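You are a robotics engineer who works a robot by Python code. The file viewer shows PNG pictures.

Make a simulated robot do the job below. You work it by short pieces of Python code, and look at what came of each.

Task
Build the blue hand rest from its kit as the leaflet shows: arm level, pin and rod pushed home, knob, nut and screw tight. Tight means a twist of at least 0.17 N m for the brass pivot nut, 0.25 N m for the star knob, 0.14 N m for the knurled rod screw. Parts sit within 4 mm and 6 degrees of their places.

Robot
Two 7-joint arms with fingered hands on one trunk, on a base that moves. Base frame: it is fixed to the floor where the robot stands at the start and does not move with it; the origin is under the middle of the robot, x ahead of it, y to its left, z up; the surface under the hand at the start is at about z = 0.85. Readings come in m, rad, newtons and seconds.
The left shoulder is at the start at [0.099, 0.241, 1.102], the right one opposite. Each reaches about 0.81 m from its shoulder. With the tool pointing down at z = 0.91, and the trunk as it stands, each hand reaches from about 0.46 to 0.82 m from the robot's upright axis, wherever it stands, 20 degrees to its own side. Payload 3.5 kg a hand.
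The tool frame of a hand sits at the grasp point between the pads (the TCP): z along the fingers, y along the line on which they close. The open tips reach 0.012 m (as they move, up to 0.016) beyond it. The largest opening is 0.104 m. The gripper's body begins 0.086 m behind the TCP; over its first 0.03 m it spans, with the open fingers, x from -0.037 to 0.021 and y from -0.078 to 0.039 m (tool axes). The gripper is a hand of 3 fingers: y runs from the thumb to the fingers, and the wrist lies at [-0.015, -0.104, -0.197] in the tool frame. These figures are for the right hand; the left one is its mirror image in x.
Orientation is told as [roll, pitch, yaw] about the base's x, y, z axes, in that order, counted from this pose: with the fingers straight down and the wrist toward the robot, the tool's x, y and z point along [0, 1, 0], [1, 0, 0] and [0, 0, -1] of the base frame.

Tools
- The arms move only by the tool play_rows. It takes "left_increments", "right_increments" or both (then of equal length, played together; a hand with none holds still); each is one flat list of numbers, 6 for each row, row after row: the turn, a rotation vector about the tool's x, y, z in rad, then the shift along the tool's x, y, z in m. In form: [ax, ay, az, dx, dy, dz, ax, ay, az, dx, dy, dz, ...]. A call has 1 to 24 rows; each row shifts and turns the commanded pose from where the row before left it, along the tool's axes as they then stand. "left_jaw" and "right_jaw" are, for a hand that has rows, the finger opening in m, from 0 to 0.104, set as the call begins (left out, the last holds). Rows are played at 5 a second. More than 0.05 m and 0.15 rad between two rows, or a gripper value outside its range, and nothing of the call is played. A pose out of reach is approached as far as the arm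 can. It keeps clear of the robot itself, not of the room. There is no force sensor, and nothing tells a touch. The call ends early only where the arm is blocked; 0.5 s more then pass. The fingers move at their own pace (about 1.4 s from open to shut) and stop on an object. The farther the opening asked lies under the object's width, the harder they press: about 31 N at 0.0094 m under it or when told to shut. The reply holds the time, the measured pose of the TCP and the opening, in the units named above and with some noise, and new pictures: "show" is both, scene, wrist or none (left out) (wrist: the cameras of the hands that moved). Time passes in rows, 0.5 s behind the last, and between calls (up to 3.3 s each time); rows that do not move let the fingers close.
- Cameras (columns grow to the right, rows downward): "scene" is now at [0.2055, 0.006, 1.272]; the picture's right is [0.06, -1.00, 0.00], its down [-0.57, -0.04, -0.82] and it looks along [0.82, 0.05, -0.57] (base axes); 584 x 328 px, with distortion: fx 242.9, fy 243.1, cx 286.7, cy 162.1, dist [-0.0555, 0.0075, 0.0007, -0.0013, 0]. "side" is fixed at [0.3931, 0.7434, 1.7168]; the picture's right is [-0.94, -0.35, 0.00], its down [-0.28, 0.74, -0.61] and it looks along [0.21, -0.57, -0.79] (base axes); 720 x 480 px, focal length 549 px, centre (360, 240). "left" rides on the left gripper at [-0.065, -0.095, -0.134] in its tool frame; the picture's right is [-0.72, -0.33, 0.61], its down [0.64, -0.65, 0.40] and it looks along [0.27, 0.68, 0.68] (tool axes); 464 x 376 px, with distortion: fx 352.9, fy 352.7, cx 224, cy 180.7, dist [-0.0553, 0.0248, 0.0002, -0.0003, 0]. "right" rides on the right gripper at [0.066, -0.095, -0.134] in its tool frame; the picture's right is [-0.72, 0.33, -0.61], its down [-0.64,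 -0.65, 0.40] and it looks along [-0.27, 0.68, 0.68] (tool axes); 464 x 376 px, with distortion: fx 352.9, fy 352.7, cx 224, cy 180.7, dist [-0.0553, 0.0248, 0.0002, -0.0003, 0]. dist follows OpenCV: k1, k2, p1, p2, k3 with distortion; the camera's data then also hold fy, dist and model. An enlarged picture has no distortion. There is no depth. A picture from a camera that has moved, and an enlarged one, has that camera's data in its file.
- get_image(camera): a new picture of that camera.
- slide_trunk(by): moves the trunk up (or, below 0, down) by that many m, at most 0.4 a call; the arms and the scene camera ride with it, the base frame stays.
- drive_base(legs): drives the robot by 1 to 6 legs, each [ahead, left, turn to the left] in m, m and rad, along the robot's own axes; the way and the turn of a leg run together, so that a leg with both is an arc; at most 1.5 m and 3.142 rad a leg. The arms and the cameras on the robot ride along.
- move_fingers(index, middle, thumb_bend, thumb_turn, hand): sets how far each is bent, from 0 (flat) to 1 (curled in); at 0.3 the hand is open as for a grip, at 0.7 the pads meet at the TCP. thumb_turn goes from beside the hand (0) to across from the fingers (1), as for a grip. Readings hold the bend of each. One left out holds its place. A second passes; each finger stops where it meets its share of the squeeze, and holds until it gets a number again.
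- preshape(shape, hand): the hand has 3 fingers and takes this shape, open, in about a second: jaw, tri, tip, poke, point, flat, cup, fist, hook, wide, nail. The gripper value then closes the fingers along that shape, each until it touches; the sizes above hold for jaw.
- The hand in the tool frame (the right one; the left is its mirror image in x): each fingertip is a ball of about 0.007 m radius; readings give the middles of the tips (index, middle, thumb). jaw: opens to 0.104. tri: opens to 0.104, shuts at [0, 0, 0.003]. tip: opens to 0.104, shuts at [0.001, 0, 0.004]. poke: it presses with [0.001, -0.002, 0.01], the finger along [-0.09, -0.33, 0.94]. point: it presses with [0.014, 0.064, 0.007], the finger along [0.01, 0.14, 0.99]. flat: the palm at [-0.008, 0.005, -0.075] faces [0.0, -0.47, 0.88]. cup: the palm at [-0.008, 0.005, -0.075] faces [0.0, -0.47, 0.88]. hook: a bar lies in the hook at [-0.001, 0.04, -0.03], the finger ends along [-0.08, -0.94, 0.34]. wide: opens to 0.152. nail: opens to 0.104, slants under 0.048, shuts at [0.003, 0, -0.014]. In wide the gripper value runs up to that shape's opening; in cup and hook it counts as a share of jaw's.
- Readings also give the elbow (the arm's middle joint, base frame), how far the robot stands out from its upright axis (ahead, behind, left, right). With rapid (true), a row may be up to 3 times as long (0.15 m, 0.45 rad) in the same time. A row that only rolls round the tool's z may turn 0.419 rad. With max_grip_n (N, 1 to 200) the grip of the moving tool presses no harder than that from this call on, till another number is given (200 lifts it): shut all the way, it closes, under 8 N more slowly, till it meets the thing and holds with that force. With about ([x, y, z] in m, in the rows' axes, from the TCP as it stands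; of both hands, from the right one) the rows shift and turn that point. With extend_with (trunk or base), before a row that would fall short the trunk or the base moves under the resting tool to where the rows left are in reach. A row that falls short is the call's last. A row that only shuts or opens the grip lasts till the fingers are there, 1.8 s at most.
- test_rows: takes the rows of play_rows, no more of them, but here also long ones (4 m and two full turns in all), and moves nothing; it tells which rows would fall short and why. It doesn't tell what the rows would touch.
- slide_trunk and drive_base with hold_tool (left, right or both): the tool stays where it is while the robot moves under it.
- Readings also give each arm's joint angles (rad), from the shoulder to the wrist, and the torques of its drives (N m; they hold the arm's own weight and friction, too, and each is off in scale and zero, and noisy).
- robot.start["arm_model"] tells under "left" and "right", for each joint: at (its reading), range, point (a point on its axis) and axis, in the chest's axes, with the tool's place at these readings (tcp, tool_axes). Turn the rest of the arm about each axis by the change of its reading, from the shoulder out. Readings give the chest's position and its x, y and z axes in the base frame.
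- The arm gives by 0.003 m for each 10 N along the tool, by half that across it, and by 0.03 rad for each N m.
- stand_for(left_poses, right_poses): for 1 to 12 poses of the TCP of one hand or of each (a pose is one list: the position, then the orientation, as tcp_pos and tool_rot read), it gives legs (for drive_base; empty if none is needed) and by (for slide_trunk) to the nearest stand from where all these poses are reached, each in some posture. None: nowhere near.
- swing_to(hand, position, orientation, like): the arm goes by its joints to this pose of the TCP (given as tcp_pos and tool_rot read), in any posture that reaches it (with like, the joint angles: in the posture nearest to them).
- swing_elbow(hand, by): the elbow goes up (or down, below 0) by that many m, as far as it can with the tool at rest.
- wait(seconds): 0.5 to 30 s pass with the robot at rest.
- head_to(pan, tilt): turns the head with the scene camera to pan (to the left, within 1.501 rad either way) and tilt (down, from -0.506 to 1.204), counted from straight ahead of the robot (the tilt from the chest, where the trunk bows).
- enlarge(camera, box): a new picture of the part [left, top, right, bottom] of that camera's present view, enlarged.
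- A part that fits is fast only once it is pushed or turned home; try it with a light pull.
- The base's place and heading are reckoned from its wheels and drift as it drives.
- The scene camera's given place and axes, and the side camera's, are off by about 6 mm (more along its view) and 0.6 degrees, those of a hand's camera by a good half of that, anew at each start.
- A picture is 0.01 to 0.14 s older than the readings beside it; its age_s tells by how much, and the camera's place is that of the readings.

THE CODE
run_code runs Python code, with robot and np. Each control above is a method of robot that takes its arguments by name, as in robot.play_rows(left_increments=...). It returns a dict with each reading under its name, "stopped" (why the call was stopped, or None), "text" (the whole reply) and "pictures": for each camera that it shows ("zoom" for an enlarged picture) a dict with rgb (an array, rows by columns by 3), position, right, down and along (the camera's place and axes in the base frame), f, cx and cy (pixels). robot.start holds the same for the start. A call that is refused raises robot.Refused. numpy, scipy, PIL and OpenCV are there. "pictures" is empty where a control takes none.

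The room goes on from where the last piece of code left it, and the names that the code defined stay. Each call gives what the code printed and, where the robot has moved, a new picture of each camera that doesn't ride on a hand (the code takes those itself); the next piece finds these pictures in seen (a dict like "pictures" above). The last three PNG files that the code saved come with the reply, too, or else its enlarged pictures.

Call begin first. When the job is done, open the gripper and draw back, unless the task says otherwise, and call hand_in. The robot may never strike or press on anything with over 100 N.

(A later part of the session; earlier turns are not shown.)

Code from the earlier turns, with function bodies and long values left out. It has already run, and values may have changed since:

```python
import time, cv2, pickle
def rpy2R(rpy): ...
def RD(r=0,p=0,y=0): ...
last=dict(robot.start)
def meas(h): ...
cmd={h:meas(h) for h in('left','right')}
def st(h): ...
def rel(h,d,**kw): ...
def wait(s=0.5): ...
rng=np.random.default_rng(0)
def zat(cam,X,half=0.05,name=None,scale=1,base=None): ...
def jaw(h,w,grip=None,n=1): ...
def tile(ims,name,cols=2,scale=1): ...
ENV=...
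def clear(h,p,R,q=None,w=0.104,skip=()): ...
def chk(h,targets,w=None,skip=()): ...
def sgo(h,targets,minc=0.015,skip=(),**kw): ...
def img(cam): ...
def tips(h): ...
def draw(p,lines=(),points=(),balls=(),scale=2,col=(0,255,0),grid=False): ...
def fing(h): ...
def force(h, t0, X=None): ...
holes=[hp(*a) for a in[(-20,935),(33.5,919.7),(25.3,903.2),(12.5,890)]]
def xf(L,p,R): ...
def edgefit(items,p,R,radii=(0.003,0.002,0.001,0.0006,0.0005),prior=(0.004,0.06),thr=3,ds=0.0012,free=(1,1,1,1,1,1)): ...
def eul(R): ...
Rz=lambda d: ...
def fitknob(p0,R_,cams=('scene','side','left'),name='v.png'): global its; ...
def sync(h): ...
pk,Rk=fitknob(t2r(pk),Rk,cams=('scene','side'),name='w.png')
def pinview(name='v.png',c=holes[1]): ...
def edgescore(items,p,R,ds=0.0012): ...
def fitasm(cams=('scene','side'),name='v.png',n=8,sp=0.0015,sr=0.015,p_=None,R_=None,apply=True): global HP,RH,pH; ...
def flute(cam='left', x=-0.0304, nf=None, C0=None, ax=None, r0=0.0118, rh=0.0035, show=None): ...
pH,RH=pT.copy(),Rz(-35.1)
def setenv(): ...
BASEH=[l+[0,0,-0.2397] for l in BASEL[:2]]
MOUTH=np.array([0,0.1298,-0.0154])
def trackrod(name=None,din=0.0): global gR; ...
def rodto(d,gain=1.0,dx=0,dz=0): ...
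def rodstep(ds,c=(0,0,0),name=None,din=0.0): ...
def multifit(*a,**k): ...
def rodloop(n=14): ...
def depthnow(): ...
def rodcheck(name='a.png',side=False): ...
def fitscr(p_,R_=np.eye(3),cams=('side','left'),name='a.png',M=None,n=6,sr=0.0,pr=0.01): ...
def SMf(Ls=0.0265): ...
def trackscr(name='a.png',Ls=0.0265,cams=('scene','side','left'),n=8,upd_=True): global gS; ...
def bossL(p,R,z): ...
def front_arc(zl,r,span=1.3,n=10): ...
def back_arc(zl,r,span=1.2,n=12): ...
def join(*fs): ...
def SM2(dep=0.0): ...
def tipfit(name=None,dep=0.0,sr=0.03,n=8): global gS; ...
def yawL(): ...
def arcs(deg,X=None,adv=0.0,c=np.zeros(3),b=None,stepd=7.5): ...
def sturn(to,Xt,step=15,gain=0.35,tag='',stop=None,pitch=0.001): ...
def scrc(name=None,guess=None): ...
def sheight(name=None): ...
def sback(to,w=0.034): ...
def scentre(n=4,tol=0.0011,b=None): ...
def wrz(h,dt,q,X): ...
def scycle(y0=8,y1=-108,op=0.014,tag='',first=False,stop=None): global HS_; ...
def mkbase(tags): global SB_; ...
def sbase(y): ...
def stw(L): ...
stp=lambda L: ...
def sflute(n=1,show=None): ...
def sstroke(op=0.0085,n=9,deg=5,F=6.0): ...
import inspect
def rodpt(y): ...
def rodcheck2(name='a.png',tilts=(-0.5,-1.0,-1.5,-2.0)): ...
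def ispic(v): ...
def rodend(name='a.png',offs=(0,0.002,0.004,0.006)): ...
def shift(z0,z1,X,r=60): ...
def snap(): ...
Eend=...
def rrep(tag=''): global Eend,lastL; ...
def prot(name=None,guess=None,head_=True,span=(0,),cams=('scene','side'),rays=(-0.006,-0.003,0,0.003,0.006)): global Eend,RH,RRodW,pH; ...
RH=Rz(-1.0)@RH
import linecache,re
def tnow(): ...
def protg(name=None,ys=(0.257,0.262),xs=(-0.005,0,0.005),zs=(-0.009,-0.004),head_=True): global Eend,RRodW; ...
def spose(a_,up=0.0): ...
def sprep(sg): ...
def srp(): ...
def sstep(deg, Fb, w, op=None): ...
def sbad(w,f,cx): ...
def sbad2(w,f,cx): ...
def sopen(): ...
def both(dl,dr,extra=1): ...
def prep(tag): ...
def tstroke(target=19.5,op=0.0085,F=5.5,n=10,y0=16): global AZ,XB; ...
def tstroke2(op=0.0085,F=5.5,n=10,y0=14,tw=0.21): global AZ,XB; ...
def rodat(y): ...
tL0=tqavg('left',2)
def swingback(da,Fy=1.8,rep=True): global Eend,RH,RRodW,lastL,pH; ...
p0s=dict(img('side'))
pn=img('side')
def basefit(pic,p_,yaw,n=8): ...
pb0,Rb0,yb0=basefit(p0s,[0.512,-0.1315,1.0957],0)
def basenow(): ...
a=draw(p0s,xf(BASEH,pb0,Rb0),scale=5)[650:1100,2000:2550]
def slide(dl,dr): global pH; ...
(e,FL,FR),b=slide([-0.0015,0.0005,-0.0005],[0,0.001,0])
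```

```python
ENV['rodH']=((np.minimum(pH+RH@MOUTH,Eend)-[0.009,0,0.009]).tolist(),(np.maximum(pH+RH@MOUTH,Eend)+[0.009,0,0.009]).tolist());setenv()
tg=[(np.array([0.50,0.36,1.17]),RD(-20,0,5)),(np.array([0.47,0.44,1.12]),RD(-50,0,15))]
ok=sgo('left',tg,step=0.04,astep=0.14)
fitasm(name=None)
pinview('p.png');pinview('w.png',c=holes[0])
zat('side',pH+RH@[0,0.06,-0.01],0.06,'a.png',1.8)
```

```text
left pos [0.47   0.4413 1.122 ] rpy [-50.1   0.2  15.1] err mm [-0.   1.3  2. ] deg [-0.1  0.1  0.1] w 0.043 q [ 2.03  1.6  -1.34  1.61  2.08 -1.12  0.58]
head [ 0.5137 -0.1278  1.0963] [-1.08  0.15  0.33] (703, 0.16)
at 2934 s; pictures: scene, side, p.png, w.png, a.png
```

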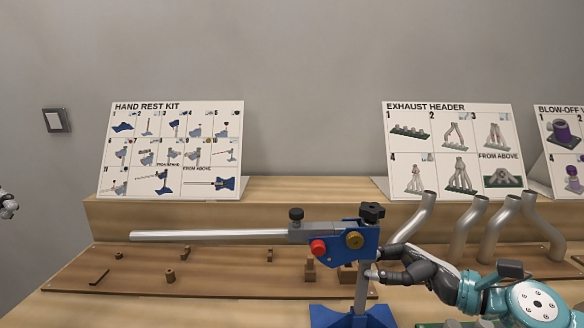

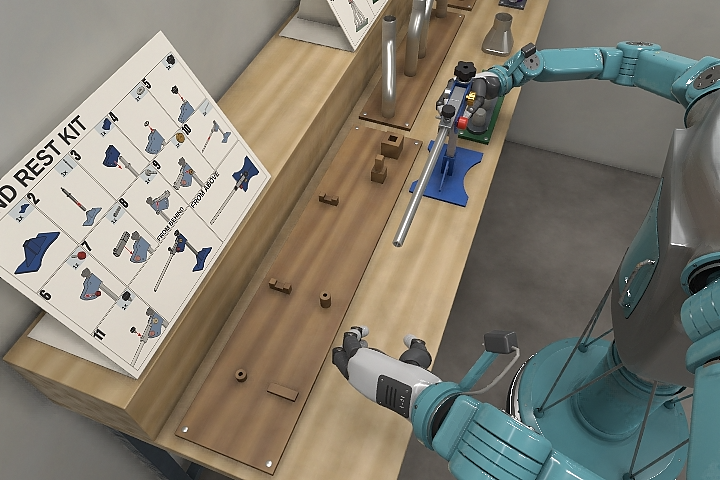

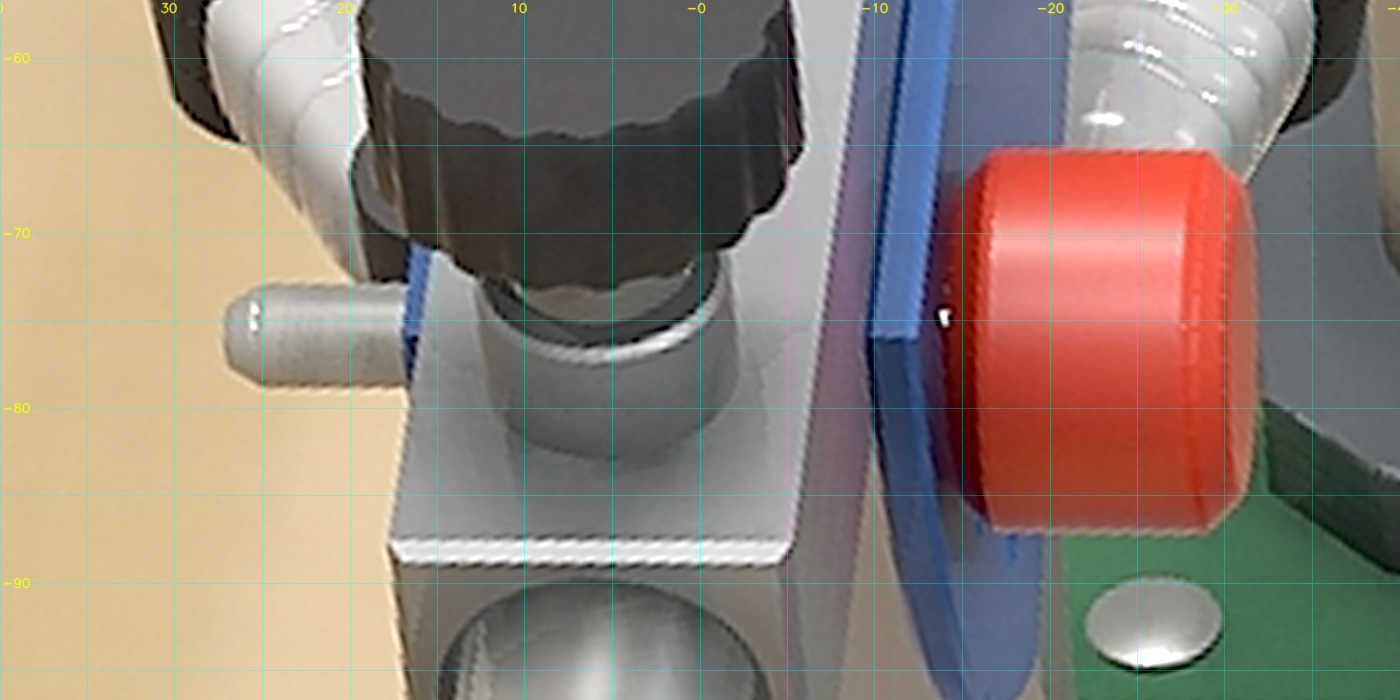

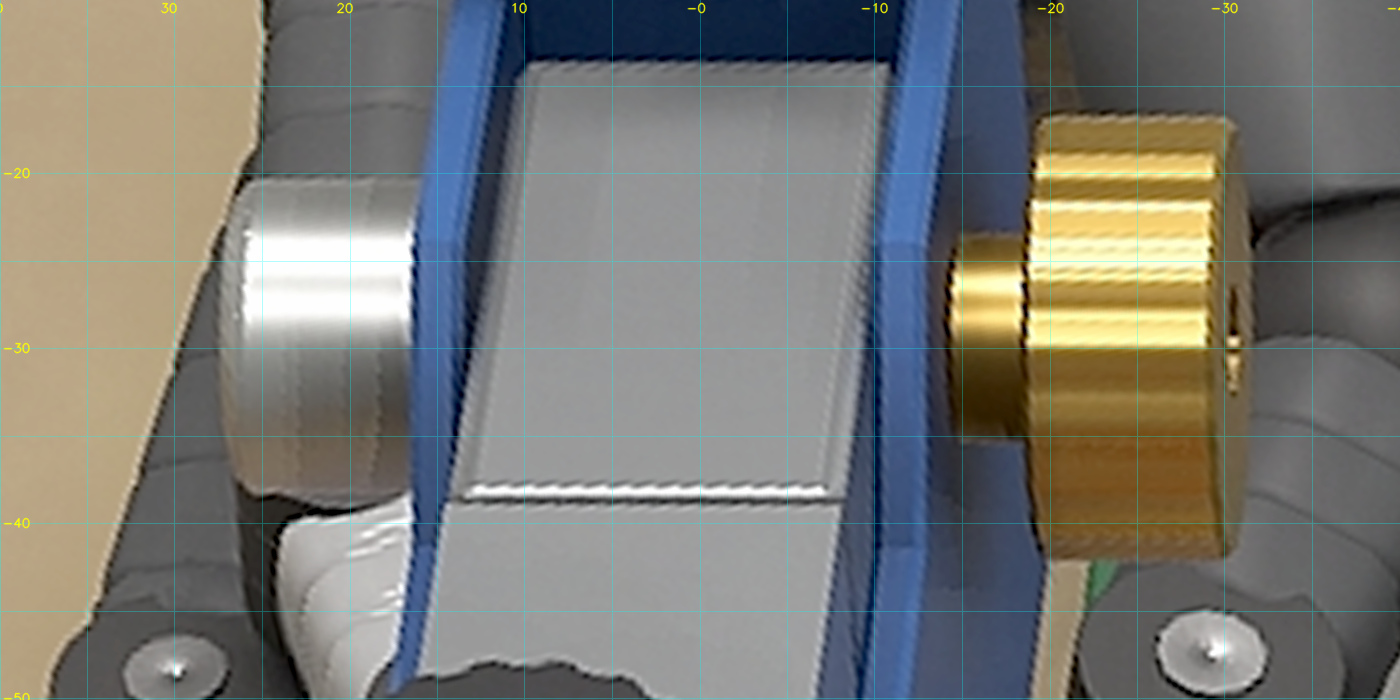

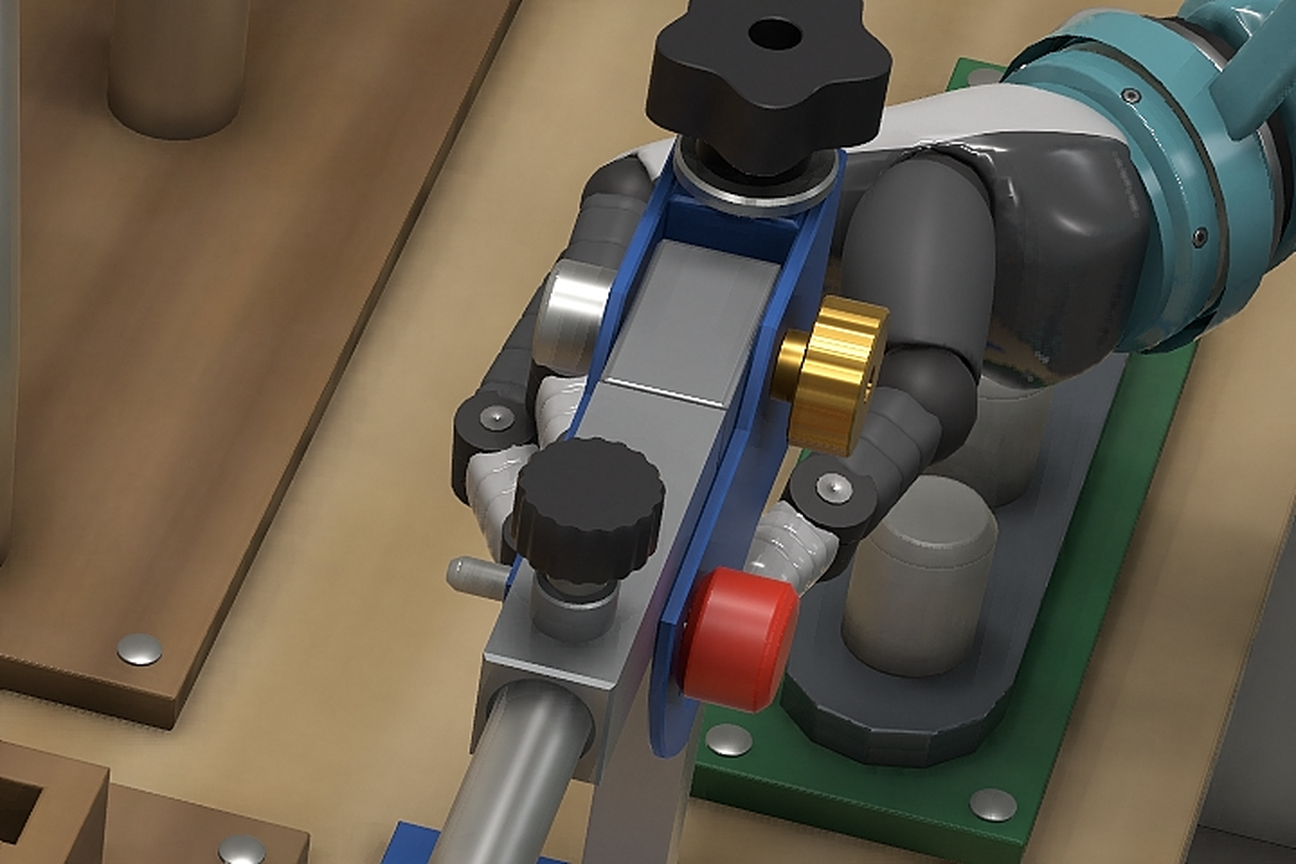

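```python
ks=sorted([k for k in linecache.cache if k.startswith('code')],key=lambda k:int(re.sub(r'\D','',k)));print(len(ks),ks[:2],ks[-2:])
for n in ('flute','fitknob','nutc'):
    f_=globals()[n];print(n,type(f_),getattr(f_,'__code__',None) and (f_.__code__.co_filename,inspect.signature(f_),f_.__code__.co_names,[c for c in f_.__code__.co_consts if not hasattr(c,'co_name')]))
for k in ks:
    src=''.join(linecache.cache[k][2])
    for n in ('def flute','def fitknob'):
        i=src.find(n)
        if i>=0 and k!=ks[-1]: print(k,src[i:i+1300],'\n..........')
```

```text
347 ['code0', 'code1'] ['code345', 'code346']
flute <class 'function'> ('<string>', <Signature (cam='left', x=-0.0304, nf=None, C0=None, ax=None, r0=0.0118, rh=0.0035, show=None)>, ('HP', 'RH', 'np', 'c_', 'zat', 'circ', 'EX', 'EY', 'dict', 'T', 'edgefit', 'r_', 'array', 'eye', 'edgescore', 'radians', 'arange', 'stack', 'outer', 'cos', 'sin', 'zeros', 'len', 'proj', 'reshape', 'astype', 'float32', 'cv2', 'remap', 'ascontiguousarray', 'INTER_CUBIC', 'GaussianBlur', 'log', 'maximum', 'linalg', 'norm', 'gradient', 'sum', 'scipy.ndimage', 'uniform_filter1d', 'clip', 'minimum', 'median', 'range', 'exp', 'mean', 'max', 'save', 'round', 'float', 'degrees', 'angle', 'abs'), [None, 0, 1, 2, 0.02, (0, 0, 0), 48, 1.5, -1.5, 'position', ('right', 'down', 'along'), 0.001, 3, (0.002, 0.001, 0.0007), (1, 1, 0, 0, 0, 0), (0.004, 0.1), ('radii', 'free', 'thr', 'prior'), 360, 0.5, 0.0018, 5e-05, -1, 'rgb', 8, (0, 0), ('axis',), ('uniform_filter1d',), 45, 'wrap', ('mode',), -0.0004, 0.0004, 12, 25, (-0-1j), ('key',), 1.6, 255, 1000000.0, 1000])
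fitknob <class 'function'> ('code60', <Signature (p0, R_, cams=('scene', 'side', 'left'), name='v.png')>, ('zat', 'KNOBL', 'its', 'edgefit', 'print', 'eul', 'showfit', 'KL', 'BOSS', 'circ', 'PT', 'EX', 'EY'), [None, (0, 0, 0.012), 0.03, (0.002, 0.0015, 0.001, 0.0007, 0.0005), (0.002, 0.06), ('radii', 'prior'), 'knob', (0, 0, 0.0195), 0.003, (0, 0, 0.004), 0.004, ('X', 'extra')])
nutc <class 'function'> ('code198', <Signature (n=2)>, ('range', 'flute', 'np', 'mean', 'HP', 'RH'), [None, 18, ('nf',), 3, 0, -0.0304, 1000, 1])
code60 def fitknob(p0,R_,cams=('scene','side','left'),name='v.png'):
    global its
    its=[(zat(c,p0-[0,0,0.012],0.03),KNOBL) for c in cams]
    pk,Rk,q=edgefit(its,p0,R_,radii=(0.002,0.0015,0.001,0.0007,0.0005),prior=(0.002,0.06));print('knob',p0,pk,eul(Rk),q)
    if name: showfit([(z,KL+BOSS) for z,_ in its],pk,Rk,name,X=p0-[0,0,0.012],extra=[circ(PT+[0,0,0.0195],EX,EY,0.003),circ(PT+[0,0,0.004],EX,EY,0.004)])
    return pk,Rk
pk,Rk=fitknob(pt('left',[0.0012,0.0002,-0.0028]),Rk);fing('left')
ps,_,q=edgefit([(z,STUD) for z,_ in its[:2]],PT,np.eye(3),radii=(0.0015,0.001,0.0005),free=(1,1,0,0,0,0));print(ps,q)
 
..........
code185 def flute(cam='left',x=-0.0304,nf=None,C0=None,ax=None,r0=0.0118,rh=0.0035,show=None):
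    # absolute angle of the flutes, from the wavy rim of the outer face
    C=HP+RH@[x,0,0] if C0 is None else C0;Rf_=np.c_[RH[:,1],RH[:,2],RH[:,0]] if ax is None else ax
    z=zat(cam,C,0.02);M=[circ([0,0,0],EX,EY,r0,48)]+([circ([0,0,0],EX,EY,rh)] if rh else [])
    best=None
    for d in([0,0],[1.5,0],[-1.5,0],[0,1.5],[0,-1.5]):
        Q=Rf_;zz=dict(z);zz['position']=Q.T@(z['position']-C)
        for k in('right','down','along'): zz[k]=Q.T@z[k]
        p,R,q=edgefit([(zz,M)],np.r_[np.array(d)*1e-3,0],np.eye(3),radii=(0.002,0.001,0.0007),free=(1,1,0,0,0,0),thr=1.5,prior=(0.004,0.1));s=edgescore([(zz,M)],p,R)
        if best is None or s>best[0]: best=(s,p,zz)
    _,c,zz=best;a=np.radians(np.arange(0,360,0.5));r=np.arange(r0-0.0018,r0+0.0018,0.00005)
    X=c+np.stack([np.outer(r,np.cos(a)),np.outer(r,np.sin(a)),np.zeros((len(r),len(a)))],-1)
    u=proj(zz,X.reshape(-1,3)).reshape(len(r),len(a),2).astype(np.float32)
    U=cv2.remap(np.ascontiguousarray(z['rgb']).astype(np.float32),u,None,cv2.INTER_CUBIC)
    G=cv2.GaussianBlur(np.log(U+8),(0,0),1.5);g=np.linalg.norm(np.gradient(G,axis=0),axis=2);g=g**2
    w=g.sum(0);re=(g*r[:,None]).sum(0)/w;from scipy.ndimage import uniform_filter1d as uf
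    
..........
at 2934 s; pictures: none, as the robot has not moved
```

```python
HP=pH+RH@[0,*holes[0]]
for i in range(3): print(flute(cam='scene',nf=18))
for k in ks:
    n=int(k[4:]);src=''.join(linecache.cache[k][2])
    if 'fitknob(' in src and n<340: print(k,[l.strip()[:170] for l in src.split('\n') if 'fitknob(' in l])
print(pk,eul(Rk))
pk2,Rk2=fitknob(pH+RH@[0,0,0.0285],Rk,cams=('scene','side'),name='a.png');print('knob top in head',((pk2-pH)@RH*1000).round(1),eul(RH.T@Rk2))
zat('scene',pH+RH@[0,0.015,0.0],0.035,'b.png',2.2)
```

```text
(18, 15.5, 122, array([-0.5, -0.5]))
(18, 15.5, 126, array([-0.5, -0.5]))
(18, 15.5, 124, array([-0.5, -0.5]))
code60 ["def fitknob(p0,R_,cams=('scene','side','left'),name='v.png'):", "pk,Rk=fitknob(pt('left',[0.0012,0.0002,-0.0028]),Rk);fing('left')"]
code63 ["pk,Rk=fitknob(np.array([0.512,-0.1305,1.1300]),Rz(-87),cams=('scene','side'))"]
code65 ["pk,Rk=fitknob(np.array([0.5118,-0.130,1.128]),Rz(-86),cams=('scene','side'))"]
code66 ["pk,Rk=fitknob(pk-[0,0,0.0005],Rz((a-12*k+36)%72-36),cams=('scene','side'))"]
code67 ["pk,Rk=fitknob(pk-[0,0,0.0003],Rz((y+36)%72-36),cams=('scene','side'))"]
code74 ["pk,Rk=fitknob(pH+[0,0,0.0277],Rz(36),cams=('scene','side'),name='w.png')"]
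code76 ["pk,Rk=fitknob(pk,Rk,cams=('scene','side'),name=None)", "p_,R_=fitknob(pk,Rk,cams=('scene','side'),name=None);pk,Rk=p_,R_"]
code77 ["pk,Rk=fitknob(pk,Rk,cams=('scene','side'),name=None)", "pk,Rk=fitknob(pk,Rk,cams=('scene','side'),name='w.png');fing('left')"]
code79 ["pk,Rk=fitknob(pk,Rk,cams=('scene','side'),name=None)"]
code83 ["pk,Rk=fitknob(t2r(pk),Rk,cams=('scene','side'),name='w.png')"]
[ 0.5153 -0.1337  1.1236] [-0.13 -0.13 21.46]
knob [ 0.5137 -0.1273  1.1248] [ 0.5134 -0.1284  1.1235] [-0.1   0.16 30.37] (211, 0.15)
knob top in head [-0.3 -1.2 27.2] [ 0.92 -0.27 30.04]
at 2934 s; pictures: a.png, b.png
```

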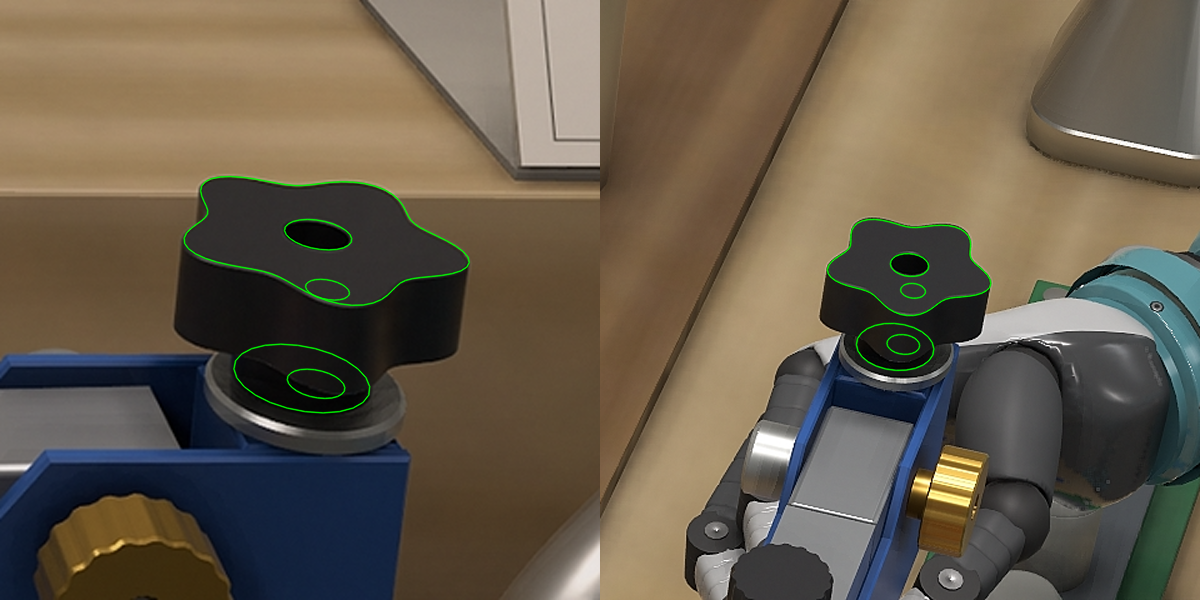

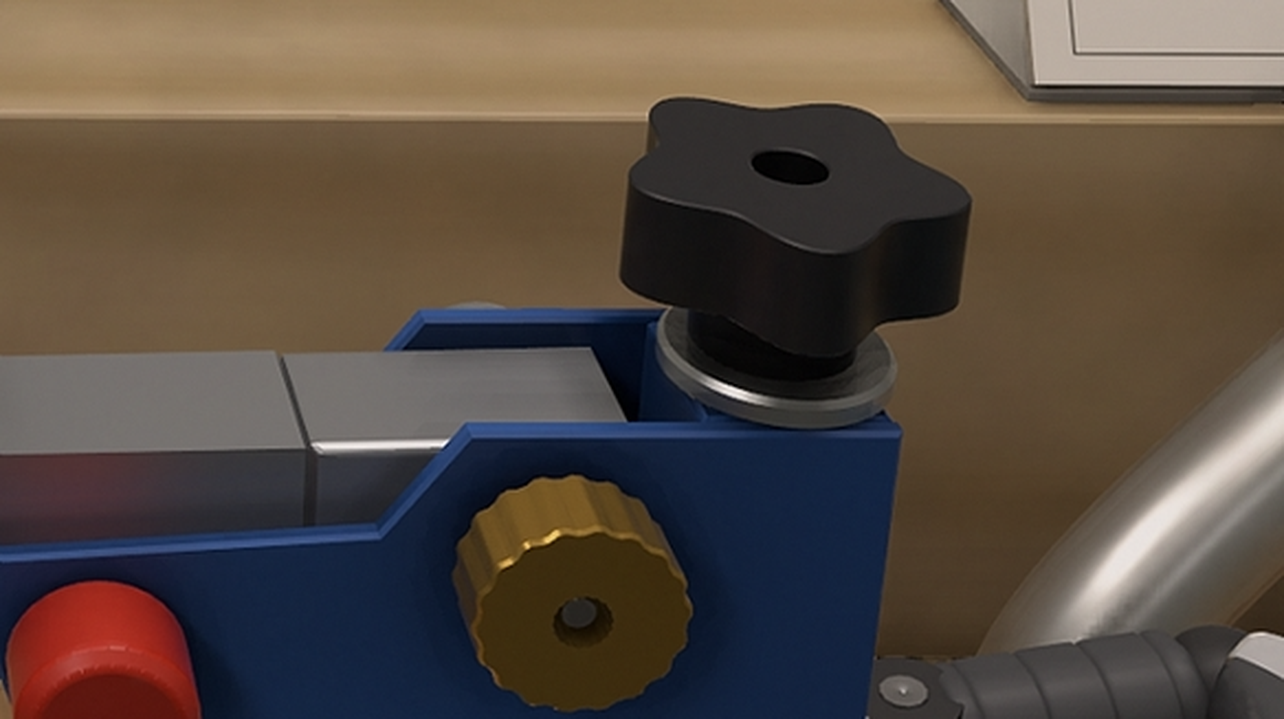

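```python
sync('right');jaw('right',0.018,grip=200);jaw('right',0.045,grip=200);sync('right');fing('right')
print(((tips('right')-pH)@RH*1000).round(1))
rel('right',[0,-0.05,0.0],step=0.01,quiet=True)
p0,R0=cmd['right']
tg=[(p0+[-0.01,-0.04,0.03],R0),(np.array([0.47,-0.30,1.12]),RD(60,0,-5))]
print(chk('right',tg));sgo('right',tg,step=0.03,astep=0.12)
jaw('right',0.08,grip=200);jaw('left',0.08,grip=200);fing('right');fing('left')
print(protg('a.png'),pH,basenow())
```

```text
right w 0.0441 tips [  5.9  30.2   3.8 -11.1  30.1   4.3   0.3 -30.7   3.6] bend [0.52, 0.53, 0.53, 1.0]
[[  30.3   -0.8  -84.6]
 [  30.4   -1.5 -101.6]
 [ -30.4   -4.8  -90.6]]
((0.027, 'green', 14), True)
right pos [ 0.4707 -0.2997  1.1201] rpy [144.7  -2.9  -3.4] err mm [0.7 0.3 0.1] deg [84.3 -8.6  3.4] w 0.0441 q [ 0.32  0.34  0.29  1.94  2.46 -0.65  0.6 ]
right w 0.0814 tips [  6.1  46.1   3.9 -10.   46.9   4.2  -0.4 -48.1   3.5] bend [0.4, 0.39, 0.39, 0.99]
left w 0.0781 tips [ -5.9  47.4   4.2  10.9  47.5   3.1   0.  -47.9   3.3] bend [0.39, 0.39, 0.41, 0.99]
(2941.8, array([  1.7, 257.6,  -5.6]), [156, 156, 156], 0.1, -1.18) [ 0.513  -0.1278  1.0965] (array([0. , 0.6]), 0.6)
at 2942 s; pictures: scene, side, a.png
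```

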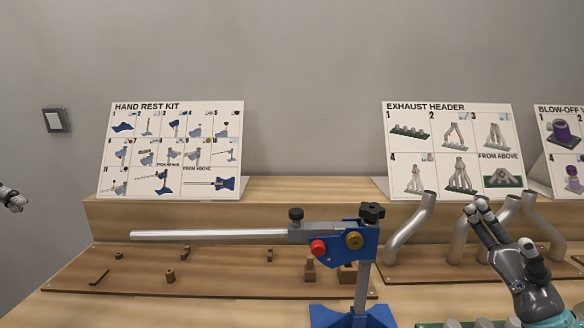

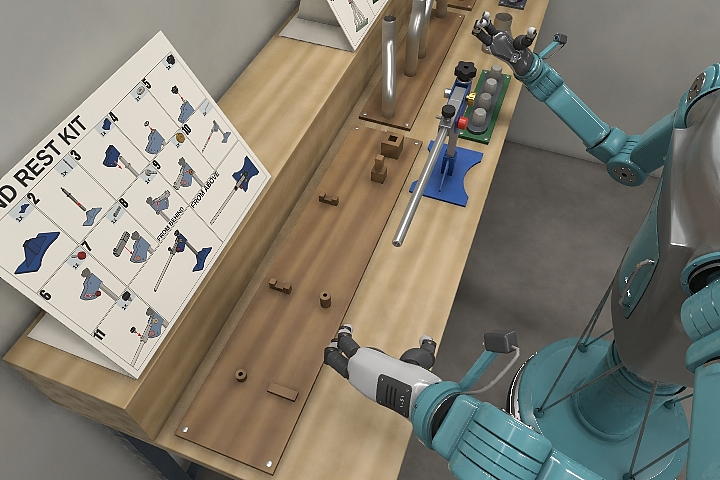

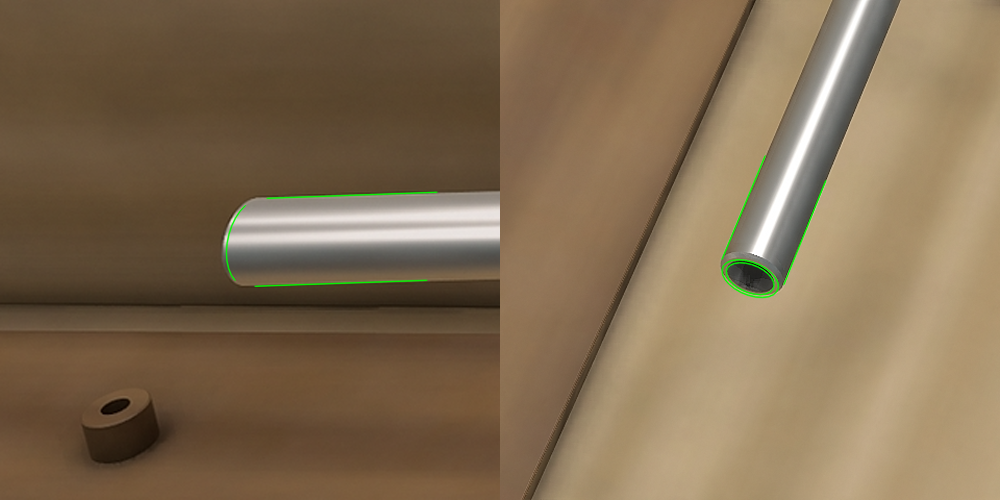

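```python
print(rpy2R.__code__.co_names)
R0=np.array([[0,1,0],[1,0,0],[0,0,-1.0]])
sync('left');sync('right');st('right');st('left')
print(clear('right',*meas('right'),np.array(last['right_joint angles']),0.08,()),last['right_elbow'])
a=robot.start['pictures']['side']['rgb'];b=img('side')['rgb']
tile([cv2.resize(np.ascontiguousarray(x[0:200,330:570]).astype(np.uint8),None,fx=3.3,fy=3.3,interpolation=cv2.INTER_CUBIC) for x in(a,b)],'a.png',2)
```

```text
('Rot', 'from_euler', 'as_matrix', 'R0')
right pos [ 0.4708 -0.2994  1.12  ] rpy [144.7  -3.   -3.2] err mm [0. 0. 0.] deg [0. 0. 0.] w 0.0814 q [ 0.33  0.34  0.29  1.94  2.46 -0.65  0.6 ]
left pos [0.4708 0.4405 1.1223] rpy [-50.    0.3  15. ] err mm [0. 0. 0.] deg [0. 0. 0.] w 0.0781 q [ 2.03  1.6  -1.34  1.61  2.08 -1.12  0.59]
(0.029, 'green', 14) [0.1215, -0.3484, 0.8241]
at 2942 s; pictures: a.png
```

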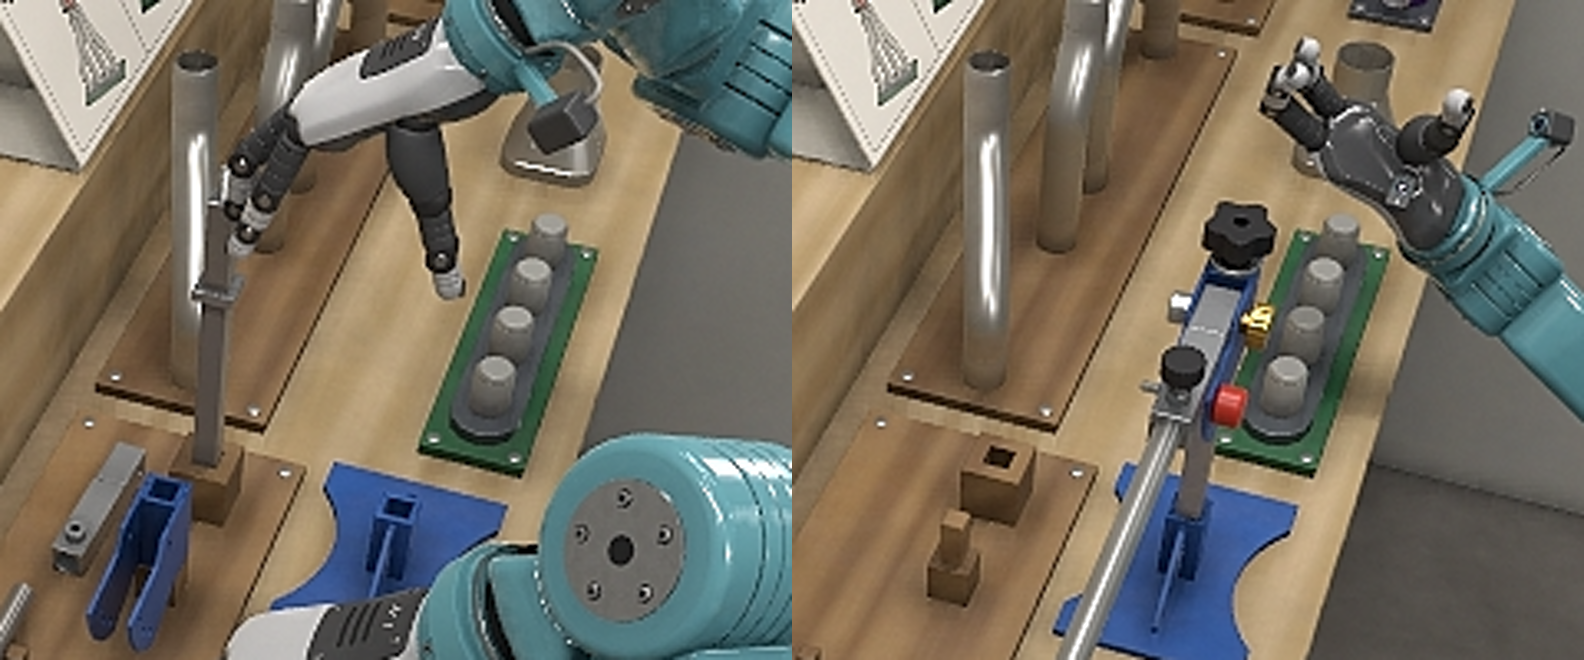

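```python
pr_,Rr_=cmd['right']
tg=[(pr_+[-0.01,-0.02,0.09],Rr_),(np.array([0.46,-0.36,1.22]),RD(100,0,-5))]
print(chk('right',tg));sgo('right',tg,step=0.03,astep=0.12)
rel('left',[0,0.02,0.05],quiet=True)
for k in range(3):
    wait(20);print(protg(),pH)
print(basenow());HP=pH+RH@[0,*holes[0]];print('nut',flute(cam='scene',nf=18))
XB=pH+RH@[0,0.116,0.0033];AZ=RH[:,2].copy();print('screw height',sheight())
pinview('p.png')
zat('scene',pH+RH@[0,0.13,-0.08],0.19,'a.png',2.4)
a=robot.start['pictures']['side']['rgb'];b=img('side')['rgb'];tile([np.ascontiguousarray(x).astype(np.uint8) for x in(a,b)],'b.png',2)
```

```text
((0.037, 'green', 14), True)
right pos [ 0.4585 -0.361   1.2198] rpy [100.4   0.   -5.2] err mm [-1.5 -1.  -0.2] deg [ 0.4 -0.  -0.2] w 0.081 q [ 0.42  1.19  0.42  1.77  2.4  -0.87  0.86]
(2965.1, array([  1.6, 257. ,  -5.2]), [153, 153, 153], 0.0, -1.27) [ 0.513  -0.1278  1.0966]
(2985.1, array([  3.1, 252.2, -12.9]), [153, 153, 152], 0.1, -1.1) [ 0.5131 -0.128   1.0963]
(3005.1, array([  3. , 252.3, -12.6]), [152, 152, 152], 0.1, -1.16) [ 0.5131 -0.128   1.0964]
(array([0. , 0.6]), 0.6)
nut (18, 15.6, 130, array([-0.2, -0.5]))
screw height (np.float64(0.01879126898148019), array([ 1.2, -0. , -0. ]))
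at 3005 s; pictures: scene, side, p.png, a.png, b.png
```

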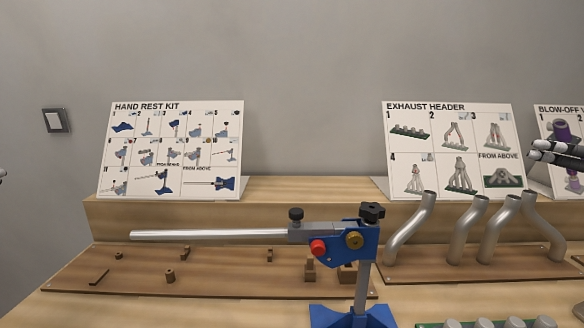

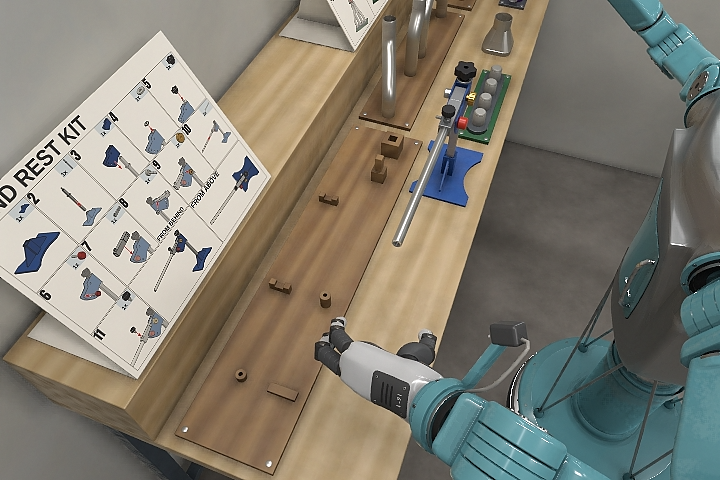

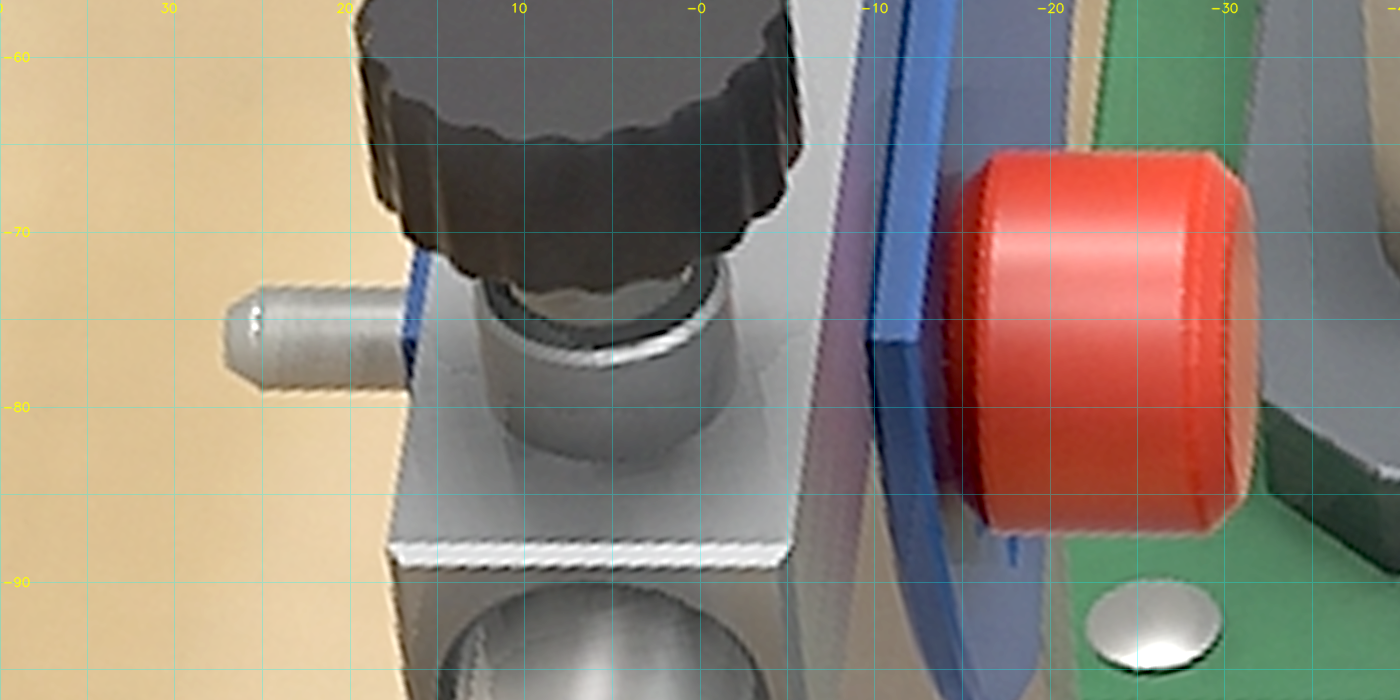

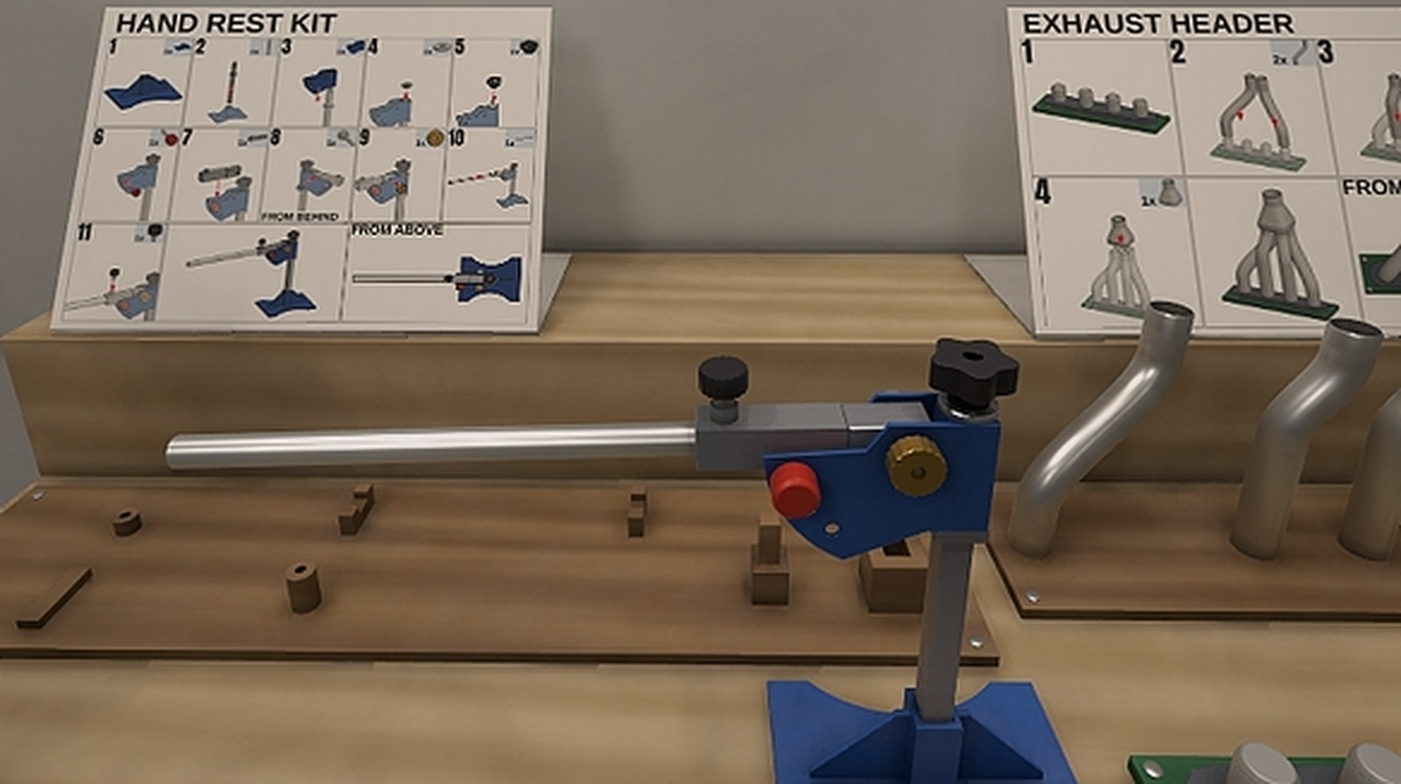

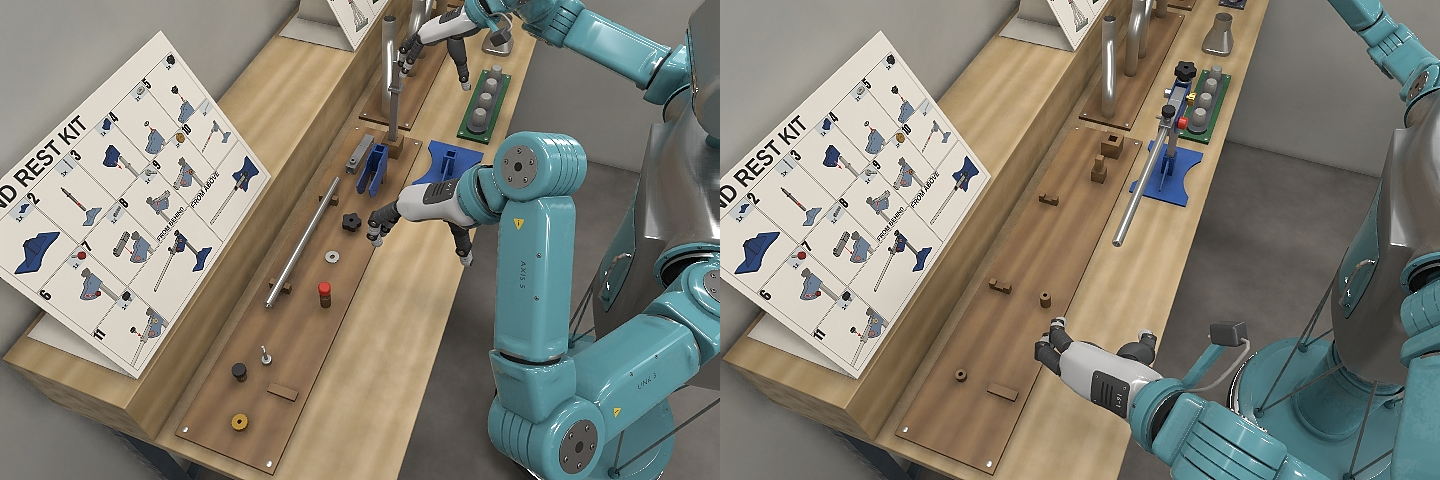

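```python
print(protg('a.png',ys=(0.2565,0.258),xs=(0.0005,0.002),zs=(-0.006,-0.005)))
Ew=Eend.copy();z0=[zat('side',Ew,0.03),zat('scene',Ew,0.03)]
wait(30)
z1=[zat('side',Ew,0.03),zat('scene',Ew,0.03)]
print('end moved in 30 s, mm',[shift(a,b,Ew,45).tolist() for a,b in zip(z0,z1)])
print(protg('b.png',ys=(0.2565,0.258),xs=(0.0005,0.002),zs=(-0.006,-0.005)))
M=pH+RH@MOUTH;print('rod slope deg',np.degrees(np.arcsin((Eend-M)[2]/np.linalg.norm(Eend-M))).round(1))
```

```text
(3005.1, array([  1.7, 257.1,  -5.8]), [152, 152, 152], 0.1, -1.12)
end moved in 30 s, mm [[0.002, -0.002], [0.003, 0.001]]
(3035.1, array([  1.7, 257.2,  -5.6]), [152, 152, 152], 0.1, -1.16)
rod slope deg -2.4
at 3035 s; pictures: scene, side, a.png, b.png
```

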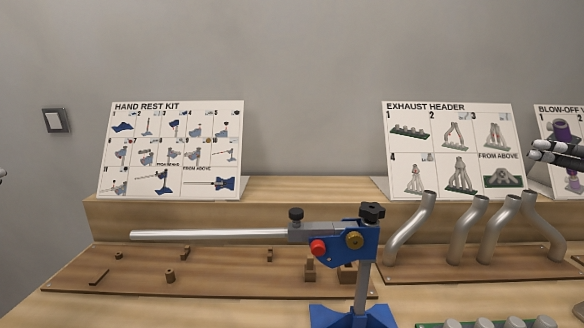

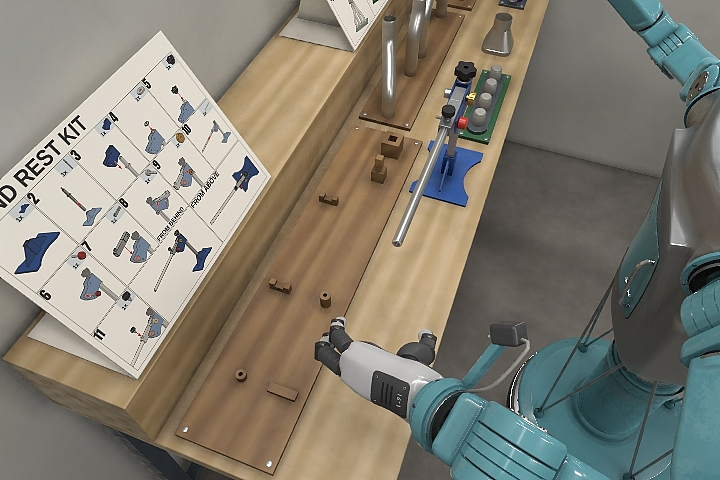

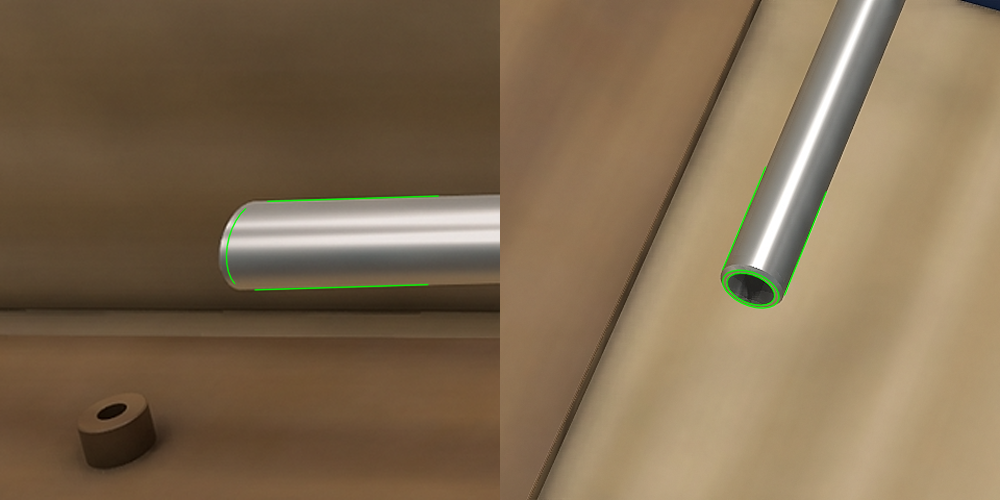

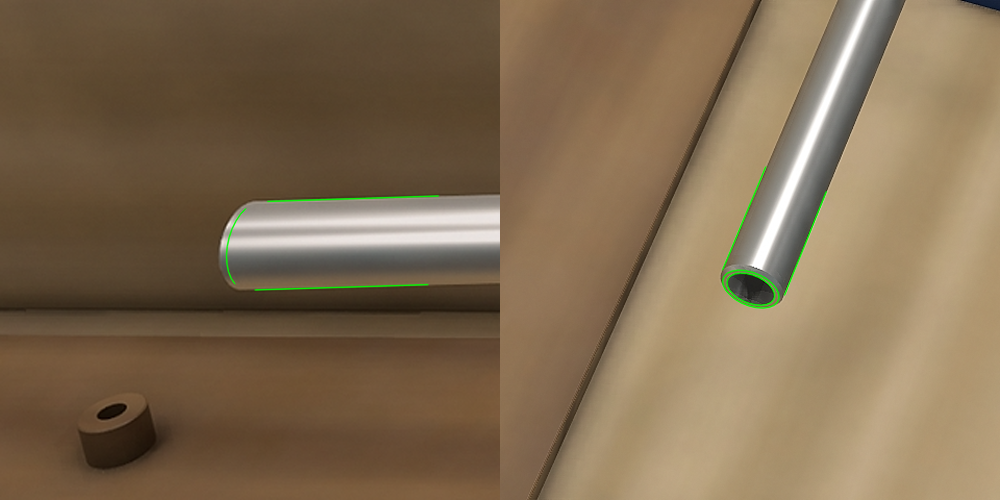

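Request:
hand_in()

```text
Handed in.
```

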